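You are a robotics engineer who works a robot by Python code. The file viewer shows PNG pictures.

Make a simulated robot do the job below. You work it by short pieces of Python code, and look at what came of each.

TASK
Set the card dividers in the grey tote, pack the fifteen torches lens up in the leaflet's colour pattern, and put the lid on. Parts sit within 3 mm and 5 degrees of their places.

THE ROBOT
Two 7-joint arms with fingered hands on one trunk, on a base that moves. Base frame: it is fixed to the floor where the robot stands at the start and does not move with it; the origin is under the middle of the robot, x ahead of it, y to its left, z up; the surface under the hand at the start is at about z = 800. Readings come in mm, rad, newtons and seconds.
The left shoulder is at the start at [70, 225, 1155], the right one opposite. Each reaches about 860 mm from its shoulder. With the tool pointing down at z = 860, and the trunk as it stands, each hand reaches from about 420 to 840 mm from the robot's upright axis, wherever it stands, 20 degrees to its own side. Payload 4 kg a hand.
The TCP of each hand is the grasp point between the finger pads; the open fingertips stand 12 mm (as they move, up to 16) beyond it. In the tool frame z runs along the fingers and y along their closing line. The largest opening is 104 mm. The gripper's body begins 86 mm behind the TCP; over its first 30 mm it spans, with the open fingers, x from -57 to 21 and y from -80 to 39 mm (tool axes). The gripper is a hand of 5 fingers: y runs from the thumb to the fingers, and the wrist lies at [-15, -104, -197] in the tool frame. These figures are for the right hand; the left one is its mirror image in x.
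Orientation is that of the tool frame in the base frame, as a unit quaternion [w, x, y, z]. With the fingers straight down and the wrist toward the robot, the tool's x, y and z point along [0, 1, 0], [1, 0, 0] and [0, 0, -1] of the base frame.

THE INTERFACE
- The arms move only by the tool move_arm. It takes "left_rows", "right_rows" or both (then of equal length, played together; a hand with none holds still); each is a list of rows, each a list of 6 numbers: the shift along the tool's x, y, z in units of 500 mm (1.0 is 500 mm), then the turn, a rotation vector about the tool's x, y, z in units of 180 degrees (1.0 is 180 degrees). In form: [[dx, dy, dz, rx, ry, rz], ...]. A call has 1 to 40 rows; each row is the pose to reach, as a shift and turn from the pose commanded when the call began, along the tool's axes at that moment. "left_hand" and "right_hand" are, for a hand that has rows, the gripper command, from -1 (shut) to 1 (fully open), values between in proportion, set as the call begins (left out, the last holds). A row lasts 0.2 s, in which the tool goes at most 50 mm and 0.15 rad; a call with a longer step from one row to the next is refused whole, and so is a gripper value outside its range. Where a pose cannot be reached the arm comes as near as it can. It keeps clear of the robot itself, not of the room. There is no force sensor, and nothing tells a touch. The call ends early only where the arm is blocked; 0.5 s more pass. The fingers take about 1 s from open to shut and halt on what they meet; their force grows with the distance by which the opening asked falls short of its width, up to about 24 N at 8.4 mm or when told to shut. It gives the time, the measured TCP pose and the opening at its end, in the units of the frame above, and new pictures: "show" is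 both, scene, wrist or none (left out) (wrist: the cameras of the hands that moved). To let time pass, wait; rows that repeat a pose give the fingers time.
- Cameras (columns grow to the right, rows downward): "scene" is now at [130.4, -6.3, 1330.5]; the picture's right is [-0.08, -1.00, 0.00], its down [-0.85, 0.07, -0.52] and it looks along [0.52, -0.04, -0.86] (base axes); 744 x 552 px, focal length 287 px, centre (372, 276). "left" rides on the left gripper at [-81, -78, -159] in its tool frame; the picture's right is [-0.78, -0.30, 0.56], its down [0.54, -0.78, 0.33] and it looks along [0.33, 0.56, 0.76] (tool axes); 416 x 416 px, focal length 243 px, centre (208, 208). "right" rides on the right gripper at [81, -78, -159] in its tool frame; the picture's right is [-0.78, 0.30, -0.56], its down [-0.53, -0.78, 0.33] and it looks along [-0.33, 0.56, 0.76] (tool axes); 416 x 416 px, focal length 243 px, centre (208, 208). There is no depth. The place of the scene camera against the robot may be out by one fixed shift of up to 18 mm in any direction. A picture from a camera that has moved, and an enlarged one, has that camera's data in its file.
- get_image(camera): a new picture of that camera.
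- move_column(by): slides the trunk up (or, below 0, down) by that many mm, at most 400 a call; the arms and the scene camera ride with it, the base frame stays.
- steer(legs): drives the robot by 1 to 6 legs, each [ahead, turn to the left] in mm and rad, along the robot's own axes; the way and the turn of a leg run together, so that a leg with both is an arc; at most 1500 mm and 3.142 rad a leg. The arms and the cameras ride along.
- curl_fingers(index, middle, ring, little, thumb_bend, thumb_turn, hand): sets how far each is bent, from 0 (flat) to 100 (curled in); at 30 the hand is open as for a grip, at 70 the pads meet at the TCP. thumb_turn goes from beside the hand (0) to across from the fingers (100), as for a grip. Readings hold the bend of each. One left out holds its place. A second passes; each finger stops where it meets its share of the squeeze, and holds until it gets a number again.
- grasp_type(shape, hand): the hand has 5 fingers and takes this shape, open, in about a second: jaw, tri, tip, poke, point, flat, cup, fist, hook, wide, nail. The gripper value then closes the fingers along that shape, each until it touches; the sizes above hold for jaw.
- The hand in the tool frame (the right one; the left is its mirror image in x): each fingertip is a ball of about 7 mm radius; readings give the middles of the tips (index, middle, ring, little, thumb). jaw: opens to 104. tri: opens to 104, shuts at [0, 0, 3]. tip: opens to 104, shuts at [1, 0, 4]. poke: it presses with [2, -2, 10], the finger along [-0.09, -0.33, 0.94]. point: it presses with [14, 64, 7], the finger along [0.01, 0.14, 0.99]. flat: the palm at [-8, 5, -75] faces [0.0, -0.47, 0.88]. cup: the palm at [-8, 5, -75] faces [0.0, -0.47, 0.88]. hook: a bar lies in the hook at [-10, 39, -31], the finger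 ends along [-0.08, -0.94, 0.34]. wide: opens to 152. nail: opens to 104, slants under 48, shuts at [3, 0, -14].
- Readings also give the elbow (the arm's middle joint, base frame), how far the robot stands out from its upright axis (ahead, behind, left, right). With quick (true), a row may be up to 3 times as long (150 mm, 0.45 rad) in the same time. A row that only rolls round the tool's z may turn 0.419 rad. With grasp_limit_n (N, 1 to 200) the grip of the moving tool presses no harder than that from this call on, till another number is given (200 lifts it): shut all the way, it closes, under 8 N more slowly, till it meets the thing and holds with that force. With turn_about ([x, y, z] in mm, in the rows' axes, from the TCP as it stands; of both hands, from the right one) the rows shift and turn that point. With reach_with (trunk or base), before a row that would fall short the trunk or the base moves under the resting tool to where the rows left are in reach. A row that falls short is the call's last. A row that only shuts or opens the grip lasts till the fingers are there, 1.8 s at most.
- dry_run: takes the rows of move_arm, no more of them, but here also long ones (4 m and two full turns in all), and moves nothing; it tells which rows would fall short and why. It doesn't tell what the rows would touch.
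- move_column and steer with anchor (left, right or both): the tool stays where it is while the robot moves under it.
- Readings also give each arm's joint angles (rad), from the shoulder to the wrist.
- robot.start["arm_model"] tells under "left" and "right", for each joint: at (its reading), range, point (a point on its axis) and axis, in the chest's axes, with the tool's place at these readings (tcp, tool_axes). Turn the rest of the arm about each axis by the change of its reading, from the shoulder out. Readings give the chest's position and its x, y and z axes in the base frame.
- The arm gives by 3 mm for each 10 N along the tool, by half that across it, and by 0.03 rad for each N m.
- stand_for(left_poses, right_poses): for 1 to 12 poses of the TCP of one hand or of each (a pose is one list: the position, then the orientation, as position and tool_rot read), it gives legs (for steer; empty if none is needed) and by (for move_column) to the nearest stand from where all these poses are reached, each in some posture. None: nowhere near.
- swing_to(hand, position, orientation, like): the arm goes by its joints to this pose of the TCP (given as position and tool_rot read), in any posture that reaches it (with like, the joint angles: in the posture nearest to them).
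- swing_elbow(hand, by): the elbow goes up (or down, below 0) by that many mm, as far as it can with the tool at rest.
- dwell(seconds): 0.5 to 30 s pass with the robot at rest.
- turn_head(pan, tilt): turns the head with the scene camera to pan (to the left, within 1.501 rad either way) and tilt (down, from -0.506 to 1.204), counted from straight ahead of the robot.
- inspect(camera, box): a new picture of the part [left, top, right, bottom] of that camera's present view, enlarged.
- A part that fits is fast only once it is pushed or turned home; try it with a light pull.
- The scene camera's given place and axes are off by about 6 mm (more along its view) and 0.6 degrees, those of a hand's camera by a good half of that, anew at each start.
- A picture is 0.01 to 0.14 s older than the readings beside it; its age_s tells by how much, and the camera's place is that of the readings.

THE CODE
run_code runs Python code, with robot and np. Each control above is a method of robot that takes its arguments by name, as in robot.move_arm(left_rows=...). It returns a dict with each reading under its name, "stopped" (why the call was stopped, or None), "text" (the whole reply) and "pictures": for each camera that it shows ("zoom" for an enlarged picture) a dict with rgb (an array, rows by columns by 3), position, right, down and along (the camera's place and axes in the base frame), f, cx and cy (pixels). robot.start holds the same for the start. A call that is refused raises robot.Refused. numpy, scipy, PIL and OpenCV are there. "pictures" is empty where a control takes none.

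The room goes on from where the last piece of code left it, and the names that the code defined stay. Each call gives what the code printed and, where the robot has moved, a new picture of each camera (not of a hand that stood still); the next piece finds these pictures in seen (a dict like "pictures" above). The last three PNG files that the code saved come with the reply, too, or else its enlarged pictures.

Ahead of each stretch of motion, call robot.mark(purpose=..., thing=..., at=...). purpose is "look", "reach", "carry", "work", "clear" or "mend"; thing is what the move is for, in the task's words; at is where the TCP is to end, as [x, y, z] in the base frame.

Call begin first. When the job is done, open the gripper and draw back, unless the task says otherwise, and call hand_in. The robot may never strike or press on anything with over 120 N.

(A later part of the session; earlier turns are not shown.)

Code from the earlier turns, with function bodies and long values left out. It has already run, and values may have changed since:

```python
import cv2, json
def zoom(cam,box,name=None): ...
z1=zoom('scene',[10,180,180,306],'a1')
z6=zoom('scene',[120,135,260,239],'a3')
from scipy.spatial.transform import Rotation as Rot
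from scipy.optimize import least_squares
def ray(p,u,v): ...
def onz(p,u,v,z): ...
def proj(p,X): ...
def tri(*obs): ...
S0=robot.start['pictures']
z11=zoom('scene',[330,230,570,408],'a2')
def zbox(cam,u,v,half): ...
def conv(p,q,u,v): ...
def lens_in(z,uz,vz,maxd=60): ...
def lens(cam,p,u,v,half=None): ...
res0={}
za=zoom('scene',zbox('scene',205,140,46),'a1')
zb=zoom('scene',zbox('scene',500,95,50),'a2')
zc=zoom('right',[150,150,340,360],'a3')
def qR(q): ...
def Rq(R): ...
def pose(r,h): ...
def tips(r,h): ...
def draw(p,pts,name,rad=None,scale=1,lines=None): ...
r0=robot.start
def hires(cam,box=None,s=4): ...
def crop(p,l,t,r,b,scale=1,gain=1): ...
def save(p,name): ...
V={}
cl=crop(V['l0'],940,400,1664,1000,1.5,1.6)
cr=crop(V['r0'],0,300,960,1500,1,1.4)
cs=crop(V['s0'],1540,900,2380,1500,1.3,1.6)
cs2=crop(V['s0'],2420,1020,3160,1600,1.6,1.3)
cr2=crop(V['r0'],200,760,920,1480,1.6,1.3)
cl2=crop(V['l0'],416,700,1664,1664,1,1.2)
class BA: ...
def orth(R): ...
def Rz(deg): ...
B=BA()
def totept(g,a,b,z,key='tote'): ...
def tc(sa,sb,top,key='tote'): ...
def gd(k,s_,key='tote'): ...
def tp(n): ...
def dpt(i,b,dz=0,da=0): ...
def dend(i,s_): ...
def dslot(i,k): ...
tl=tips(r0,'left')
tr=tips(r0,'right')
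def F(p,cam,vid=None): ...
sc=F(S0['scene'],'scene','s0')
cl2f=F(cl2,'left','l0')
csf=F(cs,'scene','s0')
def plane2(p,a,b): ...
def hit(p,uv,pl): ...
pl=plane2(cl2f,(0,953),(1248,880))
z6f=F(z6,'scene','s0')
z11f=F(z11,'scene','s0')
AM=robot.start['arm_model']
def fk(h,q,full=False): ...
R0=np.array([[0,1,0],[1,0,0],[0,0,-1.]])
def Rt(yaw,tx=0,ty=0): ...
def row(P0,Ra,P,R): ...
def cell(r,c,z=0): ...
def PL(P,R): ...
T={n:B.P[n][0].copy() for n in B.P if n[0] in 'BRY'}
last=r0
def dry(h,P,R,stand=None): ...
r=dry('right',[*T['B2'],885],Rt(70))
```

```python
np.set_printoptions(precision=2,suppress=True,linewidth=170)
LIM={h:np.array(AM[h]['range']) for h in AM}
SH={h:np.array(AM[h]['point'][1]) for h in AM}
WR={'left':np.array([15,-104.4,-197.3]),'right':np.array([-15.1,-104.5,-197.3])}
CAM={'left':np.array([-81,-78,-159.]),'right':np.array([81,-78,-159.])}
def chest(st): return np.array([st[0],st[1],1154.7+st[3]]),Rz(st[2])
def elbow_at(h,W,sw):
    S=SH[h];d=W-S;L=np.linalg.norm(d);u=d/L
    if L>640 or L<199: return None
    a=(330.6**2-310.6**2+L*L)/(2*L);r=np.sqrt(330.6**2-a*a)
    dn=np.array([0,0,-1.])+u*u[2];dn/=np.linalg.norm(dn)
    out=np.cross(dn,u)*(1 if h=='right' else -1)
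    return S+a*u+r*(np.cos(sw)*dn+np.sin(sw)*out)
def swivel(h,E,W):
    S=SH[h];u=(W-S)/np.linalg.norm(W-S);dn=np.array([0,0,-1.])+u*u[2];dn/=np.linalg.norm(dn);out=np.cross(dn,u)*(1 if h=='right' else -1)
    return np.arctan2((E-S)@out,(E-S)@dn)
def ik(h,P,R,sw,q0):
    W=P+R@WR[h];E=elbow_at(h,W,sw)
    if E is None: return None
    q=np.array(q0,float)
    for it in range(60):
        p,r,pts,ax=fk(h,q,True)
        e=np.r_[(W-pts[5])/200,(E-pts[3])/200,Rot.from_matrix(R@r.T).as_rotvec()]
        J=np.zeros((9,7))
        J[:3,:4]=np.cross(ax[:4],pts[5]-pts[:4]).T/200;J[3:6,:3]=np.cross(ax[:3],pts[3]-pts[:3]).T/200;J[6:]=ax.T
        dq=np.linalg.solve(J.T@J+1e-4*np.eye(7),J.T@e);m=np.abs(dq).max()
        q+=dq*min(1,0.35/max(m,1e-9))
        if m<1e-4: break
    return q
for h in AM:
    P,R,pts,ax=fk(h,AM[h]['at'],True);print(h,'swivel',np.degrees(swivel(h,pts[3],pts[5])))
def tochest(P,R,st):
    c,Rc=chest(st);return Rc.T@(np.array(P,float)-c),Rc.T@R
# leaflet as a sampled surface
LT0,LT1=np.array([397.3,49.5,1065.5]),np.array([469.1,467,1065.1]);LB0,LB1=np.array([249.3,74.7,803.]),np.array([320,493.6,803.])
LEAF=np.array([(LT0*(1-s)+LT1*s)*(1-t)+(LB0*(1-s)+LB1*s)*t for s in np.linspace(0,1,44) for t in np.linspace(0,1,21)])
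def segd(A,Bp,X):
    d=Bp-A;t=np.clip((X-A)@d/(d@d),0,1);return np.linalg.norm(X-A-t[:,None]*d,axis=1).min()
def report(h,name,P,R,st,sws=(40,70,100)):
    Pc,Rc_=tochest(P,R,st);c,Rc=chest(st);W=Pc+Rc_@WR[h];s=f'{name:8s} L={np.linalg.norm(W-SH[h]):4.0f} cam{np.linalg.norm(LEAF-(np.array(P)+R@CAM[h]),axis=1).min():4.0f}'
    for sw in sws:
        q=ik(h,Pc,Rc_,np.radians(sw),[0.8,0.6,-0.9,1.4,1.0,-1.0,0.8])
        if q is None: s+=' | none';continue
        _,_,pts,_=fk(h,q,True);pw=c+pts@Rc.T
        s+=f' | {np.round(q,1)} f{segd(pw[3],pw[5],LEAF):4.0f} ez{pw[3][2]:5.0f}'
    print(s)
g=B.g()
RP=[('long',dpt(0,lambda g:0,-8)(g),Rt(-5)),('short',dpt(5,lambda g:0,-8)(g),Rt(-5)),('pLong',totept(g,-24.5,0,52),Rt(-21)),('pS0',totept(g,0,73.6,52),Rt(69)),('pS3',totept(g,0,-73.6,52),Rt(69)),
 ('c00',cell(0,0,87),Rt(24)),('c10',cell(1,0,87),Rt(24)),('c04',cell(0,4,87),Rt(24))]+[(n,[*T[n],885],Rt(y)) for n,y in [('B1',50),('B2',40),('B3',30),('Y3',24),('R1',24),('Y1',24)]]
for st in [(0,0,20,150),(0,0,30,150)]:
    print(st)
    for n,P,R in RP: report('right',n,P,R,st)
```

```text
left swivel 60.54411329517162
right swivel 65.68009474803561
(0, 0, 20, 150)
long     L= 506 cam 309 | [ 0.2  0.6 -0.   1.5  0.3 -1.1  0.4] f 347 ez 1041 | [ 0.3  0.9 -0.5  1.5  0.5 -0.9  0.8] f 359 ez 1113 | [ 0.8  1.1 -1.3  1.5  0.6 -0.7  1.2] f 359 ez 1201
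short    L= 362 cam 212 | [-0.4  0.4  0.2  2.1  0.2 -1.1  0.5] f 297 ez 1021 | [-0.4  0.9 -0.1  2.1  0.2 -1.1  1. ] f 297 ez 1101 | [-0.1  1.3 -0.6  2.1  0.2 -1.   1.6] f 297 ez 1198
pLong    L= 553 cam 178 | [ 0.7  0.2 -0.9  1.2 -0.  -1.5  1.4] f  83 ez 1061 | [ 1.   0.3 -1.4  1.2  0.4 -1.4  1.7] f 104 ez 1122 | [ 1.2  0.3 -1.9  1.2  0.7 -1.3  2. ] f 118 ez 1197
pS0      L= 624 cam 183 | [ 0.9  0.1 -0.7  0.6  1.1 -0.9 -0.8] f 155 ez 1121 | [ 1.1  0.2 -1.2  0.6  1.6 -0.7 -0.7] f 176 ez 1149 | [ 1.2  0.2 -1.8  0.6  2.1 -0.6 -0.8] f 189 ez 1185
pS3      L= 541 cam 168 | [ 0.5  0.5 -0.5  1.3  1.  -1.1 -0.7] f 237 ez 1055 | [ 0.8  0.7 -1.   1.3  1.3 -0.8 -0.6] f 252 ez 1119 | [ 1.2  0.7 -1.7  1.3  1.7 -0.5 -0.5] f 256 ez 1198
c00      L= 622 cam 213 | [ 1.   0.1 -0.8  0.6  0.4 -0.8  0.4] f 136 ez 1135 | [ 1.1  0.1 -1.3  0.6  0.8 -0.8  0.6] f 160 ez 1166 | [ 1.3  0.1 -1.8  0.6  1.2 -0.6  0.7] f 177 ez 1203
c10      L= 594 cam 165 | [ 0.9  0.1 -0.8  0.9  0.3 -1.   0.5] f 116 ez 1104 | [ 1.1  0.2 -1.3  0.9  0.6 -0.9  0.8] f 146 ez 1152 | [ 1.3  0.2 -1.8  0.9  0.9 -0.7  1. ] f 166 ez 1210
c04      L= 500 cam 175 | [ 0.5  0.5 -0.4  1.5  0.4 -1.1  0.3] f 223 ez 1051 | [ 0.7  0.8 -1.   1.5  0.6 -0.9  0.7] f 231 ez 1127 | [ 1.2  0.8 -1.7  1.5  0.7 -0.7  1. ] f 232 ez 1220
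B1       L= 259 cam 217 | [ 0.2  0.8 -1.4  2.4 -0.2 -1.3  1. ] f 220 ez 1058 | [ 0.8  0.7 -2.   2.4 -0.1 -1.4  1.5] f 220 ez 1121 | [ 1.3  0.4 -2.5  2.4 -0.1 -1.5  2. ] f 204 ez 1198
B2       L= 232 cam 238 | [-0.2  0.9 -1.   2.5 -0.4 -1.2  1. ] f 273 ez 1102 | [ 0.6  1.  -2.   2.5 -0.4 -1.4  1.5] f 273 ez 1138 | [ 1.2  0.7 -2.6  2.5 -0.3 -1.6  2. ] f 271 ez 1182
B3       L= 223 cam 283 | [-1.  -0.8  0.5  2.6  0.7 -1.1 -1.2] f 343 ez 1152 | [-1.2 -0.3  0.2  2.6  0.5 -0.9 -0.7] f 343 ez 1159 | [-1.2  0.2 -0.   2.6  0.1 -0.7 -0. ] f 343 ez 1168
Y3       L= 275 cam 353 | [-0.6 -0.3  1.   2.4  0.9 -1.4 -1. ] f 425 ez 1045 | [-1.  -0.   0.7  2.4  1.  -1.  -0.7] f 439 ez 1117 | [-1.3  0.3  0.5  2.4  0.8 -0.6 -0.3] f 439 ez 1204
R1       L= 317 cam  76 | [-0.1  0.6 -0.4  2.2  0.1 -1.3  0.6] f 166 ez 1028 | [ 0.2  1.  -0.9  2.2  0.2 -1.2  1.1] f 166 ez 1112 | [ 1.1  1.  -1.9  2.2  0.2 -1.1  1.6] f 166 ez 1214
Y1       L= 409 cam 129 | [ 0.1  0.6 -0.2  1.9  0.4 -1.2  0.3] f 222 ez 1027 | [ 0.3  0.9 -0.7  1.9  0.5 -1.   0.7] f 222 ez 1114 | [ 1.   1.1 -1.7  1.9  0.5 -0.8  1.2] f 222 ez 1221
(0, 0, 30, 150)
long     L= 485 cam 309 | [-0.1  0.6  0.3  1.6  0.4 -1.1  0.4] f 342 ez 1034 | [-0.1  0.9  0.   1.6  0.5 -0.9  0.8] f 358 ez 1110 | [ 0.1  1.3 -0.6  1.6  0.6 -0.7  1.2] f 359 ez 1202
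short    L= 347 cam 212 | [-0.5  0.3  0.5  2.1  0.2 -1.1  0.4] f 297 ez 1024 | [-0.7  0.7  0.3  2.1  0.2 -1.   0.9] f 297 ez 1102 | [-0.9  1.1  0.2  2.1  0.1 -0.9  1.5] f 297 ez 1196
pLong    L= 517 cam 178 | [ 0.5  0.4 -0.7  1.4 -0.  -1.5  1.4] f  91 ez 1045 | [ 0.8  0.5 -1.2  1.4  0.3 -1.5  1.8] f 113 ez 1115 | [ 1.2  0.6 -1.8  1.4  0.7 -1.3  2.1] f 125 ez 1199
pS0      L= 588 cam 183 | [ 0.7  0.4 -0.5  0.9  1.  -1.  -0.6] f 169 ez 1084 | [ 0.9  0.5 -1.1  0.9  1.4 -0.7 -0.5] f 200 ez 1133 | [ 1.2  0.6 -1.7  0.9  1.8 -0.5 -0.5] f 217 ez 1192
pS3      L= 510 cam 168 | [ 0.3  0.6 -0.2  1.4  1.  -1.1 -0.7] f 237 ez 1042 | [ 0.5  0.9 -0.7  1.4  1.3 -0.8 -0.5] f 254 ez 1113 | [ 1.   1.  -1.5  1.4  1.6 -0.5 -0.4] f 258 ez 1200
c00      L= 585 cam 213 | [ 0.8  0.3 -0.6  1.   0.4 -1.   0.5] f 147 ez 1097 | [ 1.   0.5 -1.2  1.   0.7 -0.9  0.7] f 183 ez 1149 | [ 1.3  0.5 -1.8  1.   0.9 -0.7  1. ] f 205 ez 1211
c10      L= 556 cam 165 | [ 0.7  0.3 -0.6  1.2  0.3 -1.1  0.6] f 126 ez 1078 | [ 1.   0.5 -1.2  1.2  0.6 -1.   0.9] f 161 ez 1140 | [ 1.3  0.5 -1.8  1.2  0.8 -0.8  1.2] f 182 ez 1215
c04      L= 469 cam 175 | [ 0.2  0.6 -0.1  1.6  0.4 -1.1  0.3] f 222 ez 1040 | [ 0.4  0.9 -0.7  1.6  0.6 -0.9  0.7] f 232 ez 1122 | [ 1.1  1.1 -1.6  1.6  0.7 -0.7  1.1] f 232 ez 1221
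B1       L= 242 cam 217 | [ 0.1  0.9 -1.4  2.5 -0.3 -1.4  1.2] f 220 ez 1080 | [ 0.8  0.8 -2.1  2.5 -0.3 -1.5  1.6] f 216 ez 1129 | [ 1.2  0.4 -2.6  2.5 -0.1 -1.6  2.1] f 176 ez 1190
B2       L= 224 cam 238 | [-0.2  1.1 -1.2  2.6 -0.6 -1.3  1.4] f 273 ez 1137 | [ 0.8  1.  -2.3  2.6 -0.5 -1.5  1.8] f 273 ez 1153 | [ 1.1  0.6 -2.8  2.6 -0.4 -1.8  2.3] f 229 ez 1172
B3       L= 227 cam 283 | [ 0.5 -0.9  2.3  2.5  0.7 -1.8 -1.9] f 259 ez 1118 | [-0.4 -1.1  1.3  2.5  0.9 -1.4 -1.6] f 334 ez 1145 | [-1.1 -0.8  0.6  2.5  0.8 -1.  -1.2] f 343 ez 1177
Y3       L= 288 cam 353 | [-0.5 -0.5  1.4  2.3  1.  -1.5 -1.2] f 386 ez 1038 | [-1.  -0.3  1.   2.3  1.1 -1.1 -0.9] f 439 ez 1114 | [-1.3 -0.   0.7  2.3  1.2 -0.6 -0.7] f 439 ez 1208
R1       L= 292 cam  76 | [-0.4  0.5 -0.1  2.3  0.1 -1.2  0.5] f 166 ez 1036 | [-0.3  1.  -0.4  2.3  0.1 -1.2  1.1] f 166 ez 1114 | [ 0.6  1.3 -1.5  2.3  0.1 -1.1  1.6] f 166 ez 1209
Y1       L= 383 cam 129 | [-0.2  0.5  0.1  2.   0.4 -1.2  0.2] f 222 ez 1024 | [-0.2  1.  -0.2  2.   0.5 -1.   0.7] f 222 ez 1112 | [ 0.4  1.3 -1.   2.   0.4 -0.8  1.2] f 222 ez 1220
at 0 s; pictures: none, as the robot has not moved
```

```python
def wrapq(h,q):
    q=(np.array(q)+np.pi)%(2*np.pi)-np.pi
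    return q
def scan(h,name,P,R,st,sws=range(0,181,15)):
    Pc,Rc_=tochest(P,R,st);c,Rc=chest(st);W=Pc+Rc_@WR[h]
    s=f'{name:9s} L={np.linalg.norm(W-SH[h]):4.0f} Wc={np.round(W)} cam{np.linalg.norm(LEAF-(np.array(P)+R@CAM[h]),axis=1).min():4.0f} wr{np.linalg.norm(LEAF-(np.array(P)+R@WR[h]),axis=1).min():4.0f} :'
    for sw in sws:
        q=ik(h,Pc,Rc_,np.radians(sw),[0.5,0.6,-0.9,1.6,0.5,-1.0,0.5])
        if q is None: continue
        q=wrapq(h,q)
        if q[5]>0: q=wrapq(h,q*[1,1,1,1,1,-1,1]+[0,0,0,0,np.pi,0,np.pi])
        mg=np.minimum(q-LIM[h][:,0],LIM[h][:,1]-q).min()
        _,_,pts,_=fk(h,q,True);pw=c+pts@Rc.T
        if mg>0.03: s+=f' {sw}:{mg:.1f}/{segd(pw[3],pw[5],LEAF):.0f}'
    print(s)
RP=[('long',dpt(0,lambda g:0,-8)(g),Rt(-5)),('short',dpt(5,lambda g:0,-8)(g),Rt(-5)),('pLong',totept(g,-24.5,0,52),Rt(-21)),('pS0',totept(g,0,73.6,52),Rt(69)),
 ('c00',cell(0,0,87),Rt(24)),('c10',cell(1,0,87),Rt(24))]+[(f'{n} {y}',[*T[n],885],Rt(y)) for n in ['B1','B2','B3','R4','Y3'] for y in (24,60,90)]
for st in [(0,0,28,200)]:
    print(st)
    for n,P,R in RP: scan('right',n,P,R,st,range(0,271,15))
LP=[('B5',[*T['B5'],885],Rt(-10)),('lid',[666,414,862],Rt(-10)),('plid',totept(g,0,0,112),Rt(-21)),('c20',cell(2,0,87),Rt(-66)),('c24',cell(2,4,87),Rt(-66))]+[(f'{n} {y}',[*T[n],885],Rt(y)) for n in ['R5','Y4','Y5'] for y in (-110,-130)]
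for st in [(0,0,-25,200),(0,0,-35,260)]:
    print(st)
    for n,P,R in LP: scan('left',n,P,R,st,range(30,151,15))
```

```text
(0, 0, 28, 200)
long      L= 516 Wc=[ 383. -501. -304.] cam 309 wr 359 : 0:0.6/262 15:0.7/299 30:0.9/325 45:1.0/343 60:1.1/353 75:1.1/358 90:1.1/359 105:1.1/359 120:0.9/359 135:0.3/359 240:0.2/246 255:0.4/201 270:0.4/156
short     L= 387 Wc=[ 231. -403. -304.] cam 212 wr 297 : 0:0.2/277 15:0.4/295 30:0.5/297 45:0.5/297 60:0.5/297 75:0.5/297 90:0.5/297 105:0.5/297 120:0.5/297 135:0.5/297 255:0.2/162 270:0.1/121
pLong     L= 550 Wc=[ 522. -156. -306.] cam 178 wr 126 : 0:0.3/37 15:0.5/56 30:0.6/73 45:0.6/87 60:0.6/100 75:0.7/111 90:0.7/119 105:0.6/123 120:0.3/124 135:0.1/123
pS0       L= 618 Wc=[ 605. -275. -306.] cam 183 wr 264 : 0:0.5/118 15:0.5/134 30:0.6/150 45:0.6/165 60:0.6/178 75:0.6/188 90:0.6/197 105:0.6/202 120:0.3/206 225:0.2/163 255:0.2/132 270:0.2/115
c00       L= 613 Wc=[ 619. -224. -271.] cam 213 wr 245 : 0:0.4/98 15:0.5/115 30:0.6/133 45:0.6/150 60:0.7/166 75:0.7/179 90:0.7/190 105:0.7/198 120:0.4/203 135:0.2/206 225:0.2/171 255:0.1/140 270:0.0/124
c10       L= 585 Wc=[ 587. -187. -271.] cam 165 wr 197 : 0:0.4/66 15:0.5/88 30:0.6/109 45:0.7/129 60:0.7/146 75:0.8/160 90:0.8/172 105:0.7/180 120:0.4/185 135:0.1/187
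B1 24     L= 303 Wc=[ 129. -107. -272.] cam 205 wr 230 : 0:0.2/230 15:0.2/230 30:0.2/230 45:0.2/224 60:0.2/208 75:0.2/180
B1 60     L= 291 Wc=[ 154. -168. -272.] cam 220 wr 213 : 0:0.2/213 15:0.2/213 30:0.2/213 45:0.2/213 60:0.2/213 75:0.2/213 90:0.2/212
B1 90     L= 303 Wc=[ 199. -199. -272.] cam 218 wr 181 : 0:0.2/181 15:0.2/181 30:0.2/181 45:0.2/181 60:0.2/181 75:0.2/181 90:0.2/181 105:0.2/181
B2 24     L= 278 Wc=[  91. -175. -272.] cam 220 wr 272 : 0:0.1/272 15:0.1/272 30:0.1/272 45:0.1/272 60:0.1/259
B2 60     L= 277 Wc=[ 116. -235. -272.] cam 255 wr 268 : 0:0.1/268 15:0.1/268 30:0.1/268 45:0.1/268 60:0.1/268 75:0.1/268 90:0.1/268 105:0.1/268 120:0.1/268
B2 90     L= 290 Wc=[ 161. -266. -272.] cam 269 wr 245 : 0:0.1/245 15:0.2/245 30:0.2/245 45:0.2/245 60:0.2/245 75:0.2/245 90:0.2/245 105:0.2/245 120:0.2/245 135:0.1/245
B3 24     L= 275 Wc=[  35. -234. -272.] cam 273 wr 340 : 225:0.1/340 240:0.1/340 255:0.1/340 270:0.1/340
B3 60     L= 281 Wc=[  59. -295. -272.] cam 321 wr 344 : 75:0.1/344 165:0.1/344 180:0.2/344 195:0.2/344
B3 90     L= 293 Wc=[ 104. -326. -272.] cam 342 wr 325 : 45:0.2/325 60:0.2/325 75:0.1/325 90:0.1/325 105:0.0/325 120:0.0/325 135:0.1/325 150:0.2/325 165:0.2/325
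R4 24     L= 289 Wc=[  40. -315. -272.] cam 291 wr 371 : 75:0.1/371 195:0.2/371 210:0.1/371
R4 60     L= 311 Wc=[  65. -376. -272.] cam 349 wr 386 : 45:0.1/386 60:0.2/386 75:0.1/386
R4 90     L= 330 Wc=[ 109. -407. -272.] cam 379 wr 374 : 30:0.1/370 45:0.3/374 60:0.3/374 75:0.2/374 90:0.1/374 165:0.3/374 270:0.0/186
Y3 24     L= 325 Wc=[   7. -390. -272.] cam 353 wr 439 : 60:0.0/437 75:0.2/439
Y3 60     L= 356 Wc=[  32. -451. -272.] cam 416 wr 460 : 30:0.1/390 45:0.2/438 60:0.3/458 75:0.2/460 195:0.3/460
Y3 90     L= 375 Wc=[  77. -482. -272.] cam 451 wr 451 : 45:0.2/441 60:0.4/451 75:0.2/451 90:0.1/451 195:0.1/451 270:0.1/260
(0, 0, -25, 200)
B5        L= 614 Wc=[ 478.  593. -272.] cam 261 wr 235 : 30:0.7/64 45:0.7/73 60:0.7/85 75:0.7/100 90:0.7/115 105:0.7/131 120:0.7/146 135:0.4/159
lid       L= 572 Wc=[ 324.  644. -295.] cam 132 wr  99 : 30:1.0/7 45:1.0/13 60:1.0/22 75:1.0/31 90:1.0/41 105:1.0/51 120:0.8/61 150:0.1/78
plid      L= 480 Wc=[ 461.  355. -246.] cam 162 wr 161 : 30:0.8/22 45:0.9/37 60:0.9/58 75:0.9/86 90:0.9/114 105:0.8/137 120:0.4/151
c20       L= 548 Wc=[ 442.  522. -271.] cam 117 wr 182 : 30:0.7/21 45:0.8/35 60:1.0/52 75:1.1/72 90:1.0/94 105:0.7/115 120:0.3/134
c24       L= 481 Wc=[ 455.  326. -271.] cam  79 wr 143 : 30:0.8/8 45:0.9/21 60:0.9/41 75:0.9/68 90:0.9/96 105:0.8/118 120:0.4/131 135:0.1/138
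R5 -110   L= 527 Wc=[ 373.  560. -272.] cam  33 wr 125 : 30:0.1/16 45:0.3/25 60:0.4/38 75:0.6/52 90:0.8/68 105:0.7/83 120:0.5/96 135:0.2/107
R5 -130   L= 544 Wc=[ 409.  551. -272.] cam  64 wr 157 : 45:0.1/30 60:0.3/45 75:0.4/63 90:0.6/82 105:0.7/100 120:0.5/116 135:0.2/129
Y4 -110   L= 503 Wc=[ 406.  483. -272.] cam  42 wr 136 : 30:0.2/11 45:0.4/22 60:0.6/37 75:0.7/56 90:0.9/75 105:0.8/94 120:0.5/110 135:0.1/121
Y4 -130   L= 524 Wc=[ 441.  474. -272.] cam  74 wr 168 : 30:0.1/14 45:0.2/27 60:0.4/45 75:0.6/67 90:0.7/90 105:0.8/112 120:0.5/131 135:0.2/144
Y5 -110   L= 481 Wc=[ 427.  398. -272.] cam  40 wr 134 : 30:0.3/7 45:0.5/19 60:0.7/37 75:0.9/58 90:0.9/81 105:0.8/102 120:0.5/117 135:0.0/126
Y5 -130   L= 505 Wc=[ 462.  389. -272.] cam  72 wr 166 : 30:0.2/10 45:0.3/24 60:0.5/44 75:0.7/70 90:0.9/97 105:0.8/121 120:0.5/140 135:0.1/151
(0, 0, -35, 260)
B5        L= 628 Wc=[ 368.  667. -332.] cam 261 wr 235 : 30:0.5/109 45:0.5/114 60:0.5/121 75:0.5/130 90:0.5/140 105:0.5/150 120:0.4/159
lid       L= 602 Wc=[ 207.  691. -355.] cam 132 wr  99 : 30:0.8/31 45:0.8/35 60:0.8/40 75:0.8/46 90:0.8/53 105:0.8/60 120:0.3/68 150:0.5/80
plid      L= 489 Wc=[ 393.  430. -306.] cam 162 wr 161 : 30:0.8/46 45:1.0/60 60:1.0/79 75:1.0/102 90:1.0/125 105:1.0/144 120:0.7/155 135:0.2/160
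c20       L= 564 Wc=[ 345.  591. -331.] cam 117 wr 182 : 30:0.8/50 45:0.9/60 60:1.0/74 75:1.1/91 90:0.9/109 105:0.6/126 120:0.2/142 150:0.2/164
c24       L= 493 Wc=[ 391.  400. -331.] cam  79 wr 143 : 30:0.8/30 45:1.0/43 60:1.0/61 75:1.0/83 90:1.0/106 105:1.0/124 120:0.7/135 135:0.2/140
R5 -110   L= 551 Wc=[ 270.  616. -332.] cam  33 wr 125 : 30:0.2/37 45:0.3/44 60:0.5/54 75:0.6/66 90:0.8/78 105:0.8/91 120:0.5/102 135:0.2/110
R5 -130   L= 564 Wc=[ 307.  614. -332.] cam  64 wr 157 : 30:0.1/45 45:0.2/54 60:0.3/66 75:0.5/80 90:0.6/95 105:0.7/110 120:0.6/123 135:0.3/134
Y4 -110   L= 523 Wc=[ 316.  546. -332.] cam  42 wr 136 : 30:0.3/32 45:0.4/42 60:0.6/54 75:0.8/69 90:0.9/86 105:0.8/101 120:0.5/115 135:0.2/124
Y4 -130   L= 540 Wc=[ 352.  544. -332.] cam  74 wr 168 : 30:0.1/39 45:0.3/50 60:0.4/66 75:0.6/84 90:0.7/103 105:0.8/122 120:0.6/137 135:0.3/149
Y5 -110   L= 498 Wc=[ 351.  466. -332.] cam  40 wr 134 : 30:0.4/29 45:0.6/39 60:0.7/54 75:0.9/72 90:1.0/91 105:0.9/108 120:0.5/121 135:0.1/129
Y5 -130   L= 518 Wc=[ 388.  464. -332.] cam  72 wr 166 : 30:0.2/35 45:0.4/47 60:0.6/65 75:0.7/87 90:0.9/109 105:0.8/130 120:0.5/146 135:0.2/156
at 0 s; pictures: none, as the robot has not moved
```

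```python
LOG=[]
def note(r):
    global last
    last=r;LOG.append({k:v for k,v in r.items() if k!='pictures'});return r
def brief(r,hs=('right',)):
    s=f"t={r['t']} stop={r['stopped']} chest={r['chest position']} base={r['robot x, y, heading']}"
    for h in hs:
        s+=f"\n {h} P={r[h+'_position']} q={r[h+'_tool_rot']} open={r[h+'_opening']} {r[h+'_shape']} bend={r[h+'_bend']}\n  j={r[h+'_joint angles']} elbow={r[h+'_elbow']}\n  tips={r[h+'_fingertips']}"
    print(s)
robot.mark(purpose='reach',thing='long card divider',at=[679,-257,853])
r1=note(robot.move_column(by=200));brief(r1,('left','right'))
V['s1']=hires('scene',[100,130,620,440],6)
V['l1']=hires('left',[104,104,416,416],4)
V['r1']=hires('right',[0,104,312,416],4)
```

```text
t=3.2 stop=None chest=[0.5, 0.3, 1353.5] base=[0.7, 2.7, -0.0]
 left P=[525.2, 189.8, 1295.5] q=[-0.001, 0.708, 0.707, -0.002] open=103.8 jaw bend=[30.0, 30.0, 30.0, 30.0, 30.0, 97.0]
  j=[1.351, 0.738, -0.812, 2.009, 1.045, -1.881, 0.946] elbow=[319.3, 436.3, 1314.3]
  tips=[[-6.5, 58.8, 3.0], [11.3, 58.6, 3.4], [27.5, 60.4, -0.4], [43.7, 57.4, -19.2], [-0.1, -58.6, 1.8]]
 right P=[566.9, -211.9, 1302.9] q=[0.0, 0.707, 0.707, 0.0] open=103.5 jaw bend=[30.0, 30.0, 30.0, 30.0, 30.0, 97.0]
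  j=[1.461, 0.791, -0.949, 1.848, -2.051, 1.731, -2.288] elbow=[314.1, -449.2, 1340.2]
  tips=[[5.8, 58.3, 3.0], [-11.0, 58.6, 4.2], [-28.1, 58.8, -0.4], [-43.0, 57.2, -18.7], [0.4, -59.3, 2.0]]
at 3 s; pictures: scene, right, left, 140_zoom.png, 141_zoom.png, 142_zoom.png
```

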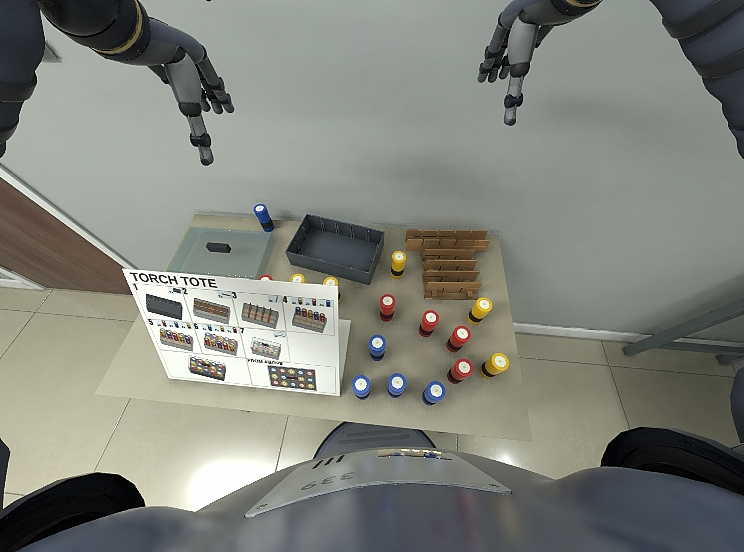

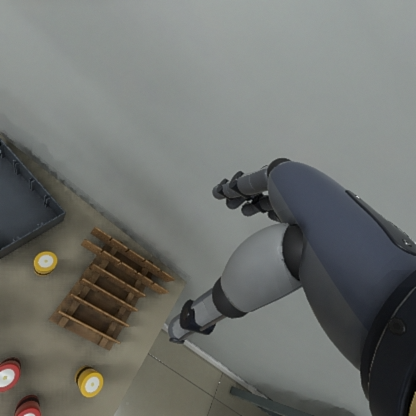

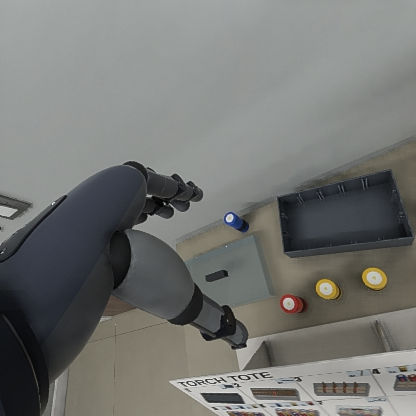

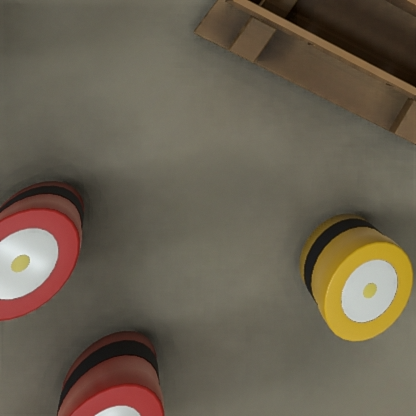

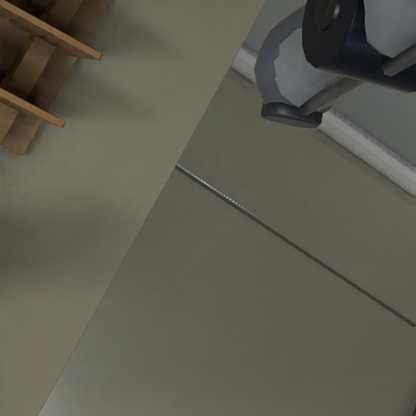

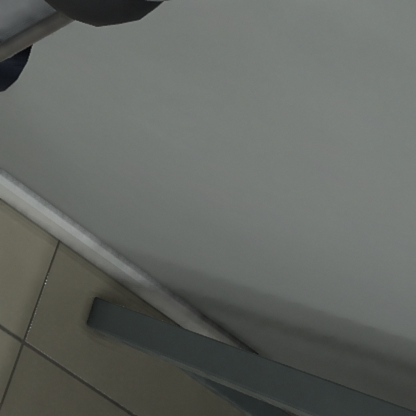

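```python
from scipy.ndimage import map_coordinates
def _res(s,g):
    cp={v:s.campose(v,g) for v in s.views};out=[]
    for vid,m,fn,w,tag in s.obs:
        o,R=cp[vid];X=(fn(g)-o)@R;e=X[:2]/X[2]-m
        out.append(e*w if np.isscalar(w) else w@e)
    return out
BA.res=_res
B.head={}
B.add('shift',np.zeros(3),9.0);B.P['c_scene'][2]=np.array([3.5,3.5,6,7,7,7.])
def _campose(s,vid,g):
    cam,o,R=s.views[vid];c=g['c_'+cam]+g['v_'+vid];o=o+R@c[:3]
    if cam=='scene': o=o+Rz(s.head.get(vid,0))@g['shift']
    return o,R@Rot.from_rotvec(c[3:]/1000).as_matrix()
BA.campose=_campose
def _fix(s,p,cam,vid=None):
    g=s.g();R=orth(np.array([p['right'],p['down'],p['along']]).T);c=g['c_'+cam]+(g['v_'+vid] if vid else 0)
    q=dict(p);q['position']=np.array(p['position'])+R@c[:3];R2=R@Rot.from_rotvec(c[3:]/1000).as_matrix()
    if cam=='scene': q['position']=q['position']+Rz(s.head.get(vid,0) if vid else np.degrees(last['robot x, y, heading'][2]))@g['shift']
    q['right'],q['down'],q['along']=R2.T;return q
BA.fix=_fix
def FV(vid): return B.fix(V[vid],V[vid]['cam'],vid if vid in B.views else None)
def newview(vid):
    B.view(vid,V[vid],V[vid]['cam']);B.head[vid]=np.degrees(last['robot x, y, heading'][2])
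def findlens(p,X,maxmm=9):
    d=(np.array(X)-p['position'])@p['along']
    if d<50: return None
    u,v=proj(p,X);k=p['f']/d;r=int(k*30)
    H,W=p['rgb'].shape[:2]
    if not(12*k<u<W-12*k and 12*k<v<H-12*k): return None
    l,t=max(int(u)-r,0),max(int(v)-r,0);c={'rgb':np.ascontiguousarray(p['rgb'][t:int(v)+r,l:int(u)+r])}
    if c['rgb'].max()==0: return None
    o=lens_in(c,u-l,v-t,maxmm*k)
    if o is None or not(16<max(o[2][1])/k<32): return None
    if np.hypot(o[0]-.5-o[2][0][0],o[1]-.5-o[2][0][1])>1.2*k: return None
    return o[0]+l,o[1]+t
def addlenses(vid,names=None):
    p=FV(vid);g=B.g();got=[]
    for n in names or T:
        X=tp(n)(g);o=findlens(p,X)
        if o: B.ob(vid,p,o,tp(n),0.12,n);got.append(f'{n}:{np.round(onz(p,*o,X[2])-X,1)[:2].tolist()}')
    print(vid,' '.join(got))
def edge(p,A,Bp,wmm=2.0,pol=0,n=40,ch=None,minfrac=0.5):
    a,b=proj(p,A),proj(p,Bp);k=p['f']/(((np.array(A)+Bp)/2-p['position'])@p['along'])
    d=(b-a)/np.linalg.norm(b-a);nn=np.array([-d[1],d[0]]);w=max(wmm*k,3)
    ts=np.linspace(0,1,n);off=np.arange(-w,w+.01,0.25);H,W=p['rgb'].shape[:2]
    lo=np.maximum(np.floor(np.minimum(a,b)-w-8).astype(int),0);hi=np.minimum(np.ceil(np.maximum(a,b)+w+8).astype(int),[W,H])
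    if (hi-lo).min()<5: return None
    sub=p['rgb'][lo[1]:hi[1],lo[0]:hi[0]].astype(np.float32)
    im=sub.mean(2) if ch is None else sub@np.array(ch,np.float32)
    im=cv2.GaussianBlur(im,(0,0),1.0);pts=[]
    for t in ts:
        c=a+(b-a)*t
        if not(w+3<c[0]<W-w-3 and w+3<c[1]<H-w-3): continue
        pr=np.mean([map_coordinates(im,[(c[1]+e*d[1]+off*nn[1])-.5-lo[1],(c[0]+e*d[0]+off*nn[0])-.5-lo[0]],order=1,mode='nearest') for e in (-2,0,2)],0)
        gr=pr[4:]-pr[:-4];gr=np.abs(gr) if pol==0 else gr*pol
        i=np.argmax(gr)
        if gr[i]<1.5 or i==0 or i==len(gr)-1: continue
        l_,r_=max(i-4,0),min(i+5,len(gr));ww=np.clip(gr[l_:r_]-0.6*gr[i],0,None)
        pts.append((t,(off[2:-2][l_:r_]*ww).sum()/ww.sum()))
    if len(pts)<n*minfrac*0.6: return None
    pts=np.array(pts);best=None;rng=np.random.default_rng(0)
    for _ in range(200):
        i,j=rng.choice(len(pts),2,replace=False)
        if abs(pts[i,0]-pts[j,0])<0.15: continue
        m=(pts[j,1]-pts[i,1])/(pts[j,0]-pts[i,0]);inl=np.abs(pts[i,1]+m*(pts[:,0]-pts[i,0])-pts[:,1])<0.7
        if best is None or inl.sum()>best.sum(): best=inl
    if best is None or best.sum()<n*minfrac*0.6: return None
    cf=np.polyfit(pts[best,0],pts[best,1],1);t0,t1=pts[best,0].min(),pts[best,0].max()
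    return [(t,a+(b-a)*t+nn*np.polyval(cf,t),np.polyval(cf,t)/k) for t in (t0,t1)],nn,best.sum()
def addedge(BB,vid,p,fa,fb,rng=(0.08,0.92),inner=None,sig=0.2,tag='',**kw):
    g=BB.g();A,Bp=fa(g),fb(g);A1,B1=A+(Bp-A)*rng[0],A+(Bp-A)*rng[1]
    if inner is not None:
        a,b=proj(p,A1),proj(p,B1);d=b-a;nn=np.array([-d[1],d[0]])
        kw['pol']=kw.get('pol',1)*(-1 if (proj(p,inner)-a)@nn>0 else 1)
    e=edge(p,A1,B1,**kw)
    if e is None: return tag+':-'
    f0=287.3 if BB.views[vid][0]=='scene' else 242.7;nn=e[1]
    for t,uv,o in e[0]:
        t3=(1-t)/((A1-p['position'])@p['along']);t4=t/((B1-p['position'])@p['along']);s_=rng[0]+(rng[1]-rng[0])*t4/(t3+t4)
        BB.obs.append((vid,np.array([(uv[0]-p['cx'])/p['f'],(uv[1]-p['cy'])/p['f']]),(lambda s_:lambda g:fa(g)*(1-s_)+fb(g)*s_)(s_),np.outer([1,0],nn)*f0/sig,tag))
    return f'{tag}:{e[0][0][2]:.1f},{e[0][1][2]:.1f}({e[2]})'
def toteedges(vid,key='tote',skip=(),BB=None,wmm=2.5,rngs={}):
    BB=BB or B;p=BB.fix(V[vid],V[vid]['cam'],vid);g=BB.g();out=[];C=totept(g,0,0,33,key)
    cl_=Rz(-g[key][2])@(p['position']-C)
    for nm,(c1,c2),vis in [('far',((1,1),(1,-1)),cl_[0]>76),('near',((-1,1),(-1,-1)),cl_[0]<-76),('left',((1,1),(-1,1)),cl_[1]>126),('right',((1,-1),(-1,-1)),cl_[1]<-126)]:
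        if nm in skip: continue
        top=0 if vis else 1
        out.append(addedge(BB,vid,p,tc(*c1,top,key),tc(*c2,top,key),rng=rngs.get(nm,(0.08,0.92)),inner=C,tag=nm,wmm=wmm,ch=[1,0,-0.6]))
    print(vid,' '.join(out))
for v in ('s0','l0','r0'): pass
for v in ('s1','l1','r1'): newview(v)
B.solve(False)
for v in ('s1','l1','r1'): addlenses(v)
B.solve()
for v in ('s0','l0','r0','s1','l1','r1'): toteedges(v)
B.solve();B.show('shift','c_scene','c_left','c_right','zt','tote','tdim','guide','ht','rack','ddim')
def totelines(g,key='tote'):
    L=[]
    for top in (0,1):
        c=[tc(a,b,top,key)(g) for a,b in [(1,1),(1,-1),(-1,-1),(-1,1)]];L+=[(c[i],c[(i+1)%4]) for i in range(4)]
    return L
def around(p,X,mm,px=700,gain=1.3):
    u,v=proj(p,X);r=mm*p['f']/((np.array(X)-p['position'])@p['along']);H,W=p['rgb'].shape[:2]
    return crop(p,max(u-r,0),max(v-r,0),min(u+r,W),min(v+r,H),px/(2*r),gain)
c_=around(FV('l1'),[640,250,830],300,1200);draw(c_,[],'a1',lines=totelines(B.g()))
```

```text
s1 B1:[-0.4, -0.0] B2:[-0.4, 0.1] B3:[-0.4, 0.2] B4:[-0.5, 0.0] B5:[-1.1, -0.5] R1:[-0.6, 0.0] R2:[-0.6, 0.1] R3:[-0.5, 0.2] R4:[-0.4, 0.2] Y1:[-0.7, -0.0] Y2:[-0.5, 0.2] Y3:[-0.4, 0.3]
l1 B5:[2.8, -0.2] R5:[2.4, -0.8] Y4:[2.4, -0.7] Y5:[2.4, -0.6]
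r1 Y1:[0.8, 0.9] Y2:[0.8, 0.8]
rms 0.35624856100083774
s0 far:-0.1,-0.0(40) near:0.4,0.4(16) left:0.2,0.4(40) right:-0.2,-0.3(39)
l0 far:-0.4,-0.3(40) near:0.4,0.5(40) left:0.3,0.4(40) right:-0.3,-0.5(23)
r0 far:-0.5,-0.3(29) near:- left:- right:-0.1,-0.1(32)
s1 far:-0.2,-0.2(40) near:0.4,0.4(40) left:0.2,0.2(40) right:-0.2,-0.3(40)
l1 far:-0.4,-0.2(40) near:0.6,0.7(40) left:0.2,0.3(40) right:-0.3,-0.5(40)
r1 far:-1.0,-1.0(29) near:- left:- right:0.0,-0.0(38)
rms 0.3363340643078019
shift [3.15, 6.88, 0.35] +- [3.89, 3.59, 4.65]
c_scene [-1.04, -0.36, 0.46, -1.07, -10.27, 0.26] +- [3.32, 3.27, 5.01, 1.83, 2.2, 2.02]
c_left [0.45, -1.35, 2.18, -0.73, 2.06, -1.13] +- [1.13, 1.23, 1.09, 2.34, 2.11, 2.1]
c_right [-1.42, 1.77, -0.32, -0.64, -1.01, 2.93] +- [0.8, 0.82, 0.88, 2.21, 2.16, 2.03]
zt [799.34] +- [1.25]
tote [659.98, 75.13, -21.25] +- [1.14, 0.55, 0.13]
tdim [153.22, 251.5, 66.26] +- [0.42, 0.56, 0.55]
guide [67.29, 49.11, 3.41, 3.23] +- [0.42, 0.21, 0.19, 0.71]
ht [92.54] +- [0.8]
rack [588.69, -249.3, -5.06, 36.07, 62.54] +- [0.99, 0.82, 0.16, 0.19, 0.9]
ddim [241.31, 144.43, 48.95] +- [0.95, 0.56, 0.22]
at 3 s; pictures: a1.png
```

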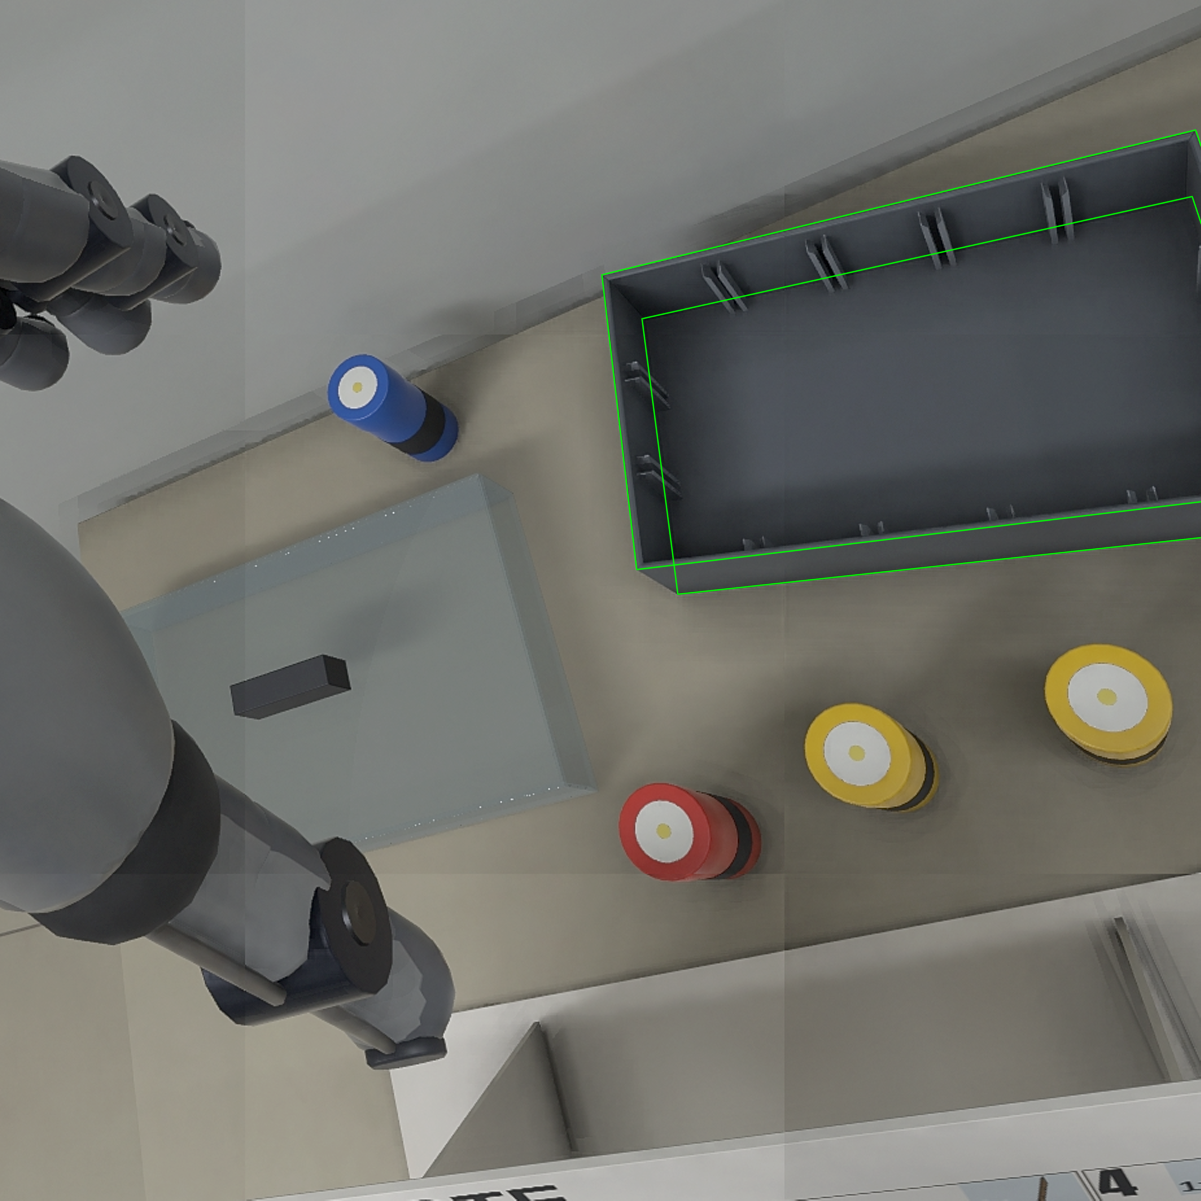

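```python
st=(0,0,28,200)
Pc,Rc_=tochest([560,-245,1080],Rt(-5),st)
q=ik('right',Pc,Rc_,np.radians(55),[0.3,0.6,-0.3,1.8,0.5,-1.2,0.6]);print(q,np.linalg.norm(Pc+Rc_@WR['right']-SH['right']))
qs=np.array(last['right_joint angles'])
for t in np.linspace(0,1,11):
    P,R,pts,_=fk('right',qs+(q-qs)*t,True);print(np.round(P+[0,0,1354]),np.round(pts[5]+[0,0,1354]))
Pw=Pc+[0,0,1354]
try:
    r=note(robot.swing_to(hand='right',position=[float(x) for x in Pw],orientation=Rq(Rc_),like=[float(x) for x in q]));brief(r)
except robot.Refused as e: print('refused',e)
```

```text
[-0.41  0.85  0.58  2.26  0.62 -1.53  0.7 ] 309.5018323145233
[ 565. -213. 1303.] [ 461. -228. 1501.]
[ 543. -116. 1306.] [ 460. -245. 1469.]
[ 515.  -63. 1361.] [ 456. -265. 1438.]
[ 507.  -74. 1438.] [ 448. -288. 1407.]
[ 526. -144. 1494.] [ 435. -312. 1377.]
[ 560. -249. 1499.] [ 418. -336. 1349.]
[ 585. -355. 1444.] [ 397. -360. 1324.]
[ 583. -437. 1348.] [ 371. -383. 1304.]
[ 546. -483. 1238.] [ 343. -403. 1289.]
[ 474. -494. 1142.] [ 313. -421. 1280.]
[ 380. -479. 1079.] [ 284. -435. 1277.]
t=8.3 stop=None chest=[-0.0, -0.2, 1357.1] base=[0.7, 2.7, -0.0]
 right P=[379.1, -479.0, 1080.3] q=[-0.001, 0.878, 0.478, 0.0] open=103.8 jaw bend=[30.0, 30.0, 30.0, 30.0, 30.0, 97.0]
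  j=[-0.396, 0.829, 0.581, 2.258, 0.616, -1.531, 0.684] elbow=[5.2, -477.8, 1150.1]
  tips=[[5.8, 58.3, 3.0], [-11.0, 58.6, 4.2], [-28.1, 58.8, -0.4], [-43.0, 57.2, -18.7], [0.4, -59.3, 2.0]]
at 8 s; pictures: scene, right
```

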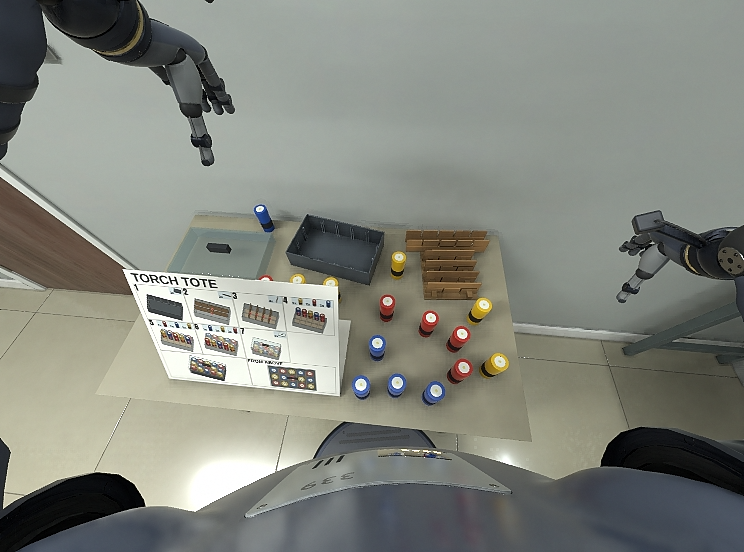

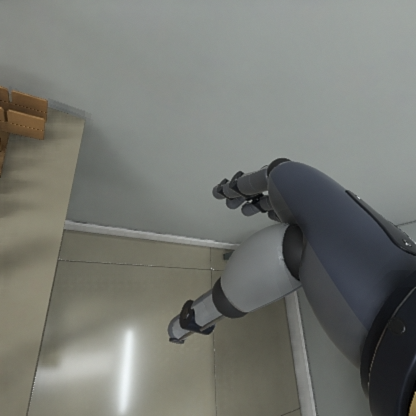

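```python
r=note(robot.steer(legs=[[0,0.489]]));brief(r)
r=note(robot.turn_head(pan=-0.56,tilt=1.026));print(r['head pan, tilt'])
r=note(robot.grasp_type(shape='tri',hand='right'));brief(r,('right','left'))
V['s2']=hires('scene',[100,130,620,440],6)
V['r2']=hires('right',None,4)
for v in ('s2','r2'): newview(v);addlenses(v)
B.solve();toteedges('s2');toteedges('r2');B.solve()
B.show('shift','c_scene','c_left','c_right','v_s2','v_r2','zt','tote','tdim','guide','ht','rack','ddim')
c_=around(FV('s2'),last['right_position']+np.array([-40,0,60]),190,900);draw(c_,tips(last,'right'),'a1',7)
```

```text
t=10.5 stop=None chest=[-0.6, -0.0, 1353.8] base=[0.5, -2.9, 0.502]
 right P=[564.1, -238.1, 1079.6] q=[-0.001, 0.731, 0.682, 0.0] open=103.8 jaw bend=[30.0, 30.0, 30.0, 30.0, 30.0, 97.0]
  j=[-0.394, 0.831, 0.579, 2.257, 0.616, -1.532, 0.682] elbow=[233.2, -415.8, 1151.0]
  tips=[[5.8, 58.3, 3.0], [-11.0, 58.6, 4.2], [-28.1, 58.8, -0.4], [-43.0, 57.2, -18.7], [0.4, -59.3, 2.0]]
[-0.562, 1.026]
t=12.7 stop=None chest=[-0.4, -0.5, 1353.8] base=[0.5, -2.9, 0.5]
 right P=[564.1, -238.6, 1079.4] q=[-0.001, 0.731, 0.682, 0.0] open=101.9 tri bend=[31.0, 30.0, 92.0, 92.0, 30.0, 97.0]
  j=[-0.394, 0.831, 0.579, 2.258, 0.616, -1.532, 0.684] elbow=[233.2, -415.8, 1151.0]
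  tips=[[8.9, 58.4, 3.3], [-9.6, 59.7, 4.2], [-25.2, -6.8, -50.3], [-36.4, -9.0, -56.1], [-0.8, -60.3, 2.2]]
 left P=[368.3, 418.4, 1296.9] q=[0.0, 0.51, 0.86, -0.001] open=103.8 jaw bend=[30.0, 30.0, 30.0, 30.0, 30.0, 97.0]
  j=[1.347, 0.74, -0.813, 2.011, 1.044, -1.878, 0.946] elbow=[74.2, 536.7, 1312.6]
  tips=[[-6.5, 58.8, 3.0], [11.3, 58.6, 3.4], [27.5, 60.4, -0.4], [43.7, 57.4, -19.2], [-0.1, -58.6, 1.8]]
s2 B1:[-4.0, 0.6] B2:[-4.0, 0.7] B3:[-4.0, 0.7] B4:[-4.1, 0.6] B5:[-4.2, 0.5] R1:[-4.1, 0.6] R2:[-4.0, 0.7] R3:[-4.1, 0.7] R4:[-4.0, 0.7] Y1:[-4.0, 0.6] Y2:[-4.0, 0.7]
r2 Y1:[0.9, -2.4]
rms 0.33093164660289937
s2 far:-0.0,-0.1(40) near:0.1,-0.1(38) left:0.1,0.0(40) right:-0.1,-0.2(40)
r2 far:-0.0,0.0(15) near:- left:- right:0.2,0.3(20)
rms 0.3245684840860297
shift [0.39, 0.51, 1.11] +- [1.78, 1.41, 4.49]
c_scene [-6.93, -1.55, 2.17, -0.42, -10.82, -0.56] +- [2.04, 2.58, 4.1, 1.7, 2.06, 1.89]
c_left [0.49, -1.34, 1.79, -1.13, 1.88, -1.78] +- [1.12, 1.23, 1.06, 2.32, 2.1, 2.07]
c_right [-2.01, 1.74, -0.85, 0.08, -0.93, 2.18] +- [0.77, 0.76, 0.86, 2.11, 2.14, 1.94]
v_s2 [0.01, -0.08, 0.09, 0.47, 0.02, -0.16] +- [0.35, 0.34, 0.33, 1.03, 1.07, 0.95]
v_r2 [-0.37, -0.11, -0.23, 0.2, -3.08, 0.43] +- [0.37, 0.32, 0.35, 1.2, 1.37, 1.21]
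zt [799.39] +- [1.21]
tote [659.86, 75.08, -21.19] +- [1.12, 0.53, 0.12]
tdim [153.32, 251.63, 66.23] +- [0.41, 0.54, 0.53]
guide [67.46, 49.15, 3.41, 3.04] +- [0.41, 0.2, 0.19, 0.69]
ht [92.46] +- [0.76]
rack [588.95, -249.6, -5.0, 36.12, 62.36] +- [0.97, 0.8, 0.16, 0.19, 0.88]
ddim [241.56, 144.58, 49.01] +- [0.93, 0.55, 0.22]
at 13 s; pictures: scene, right, left, a1.png
```

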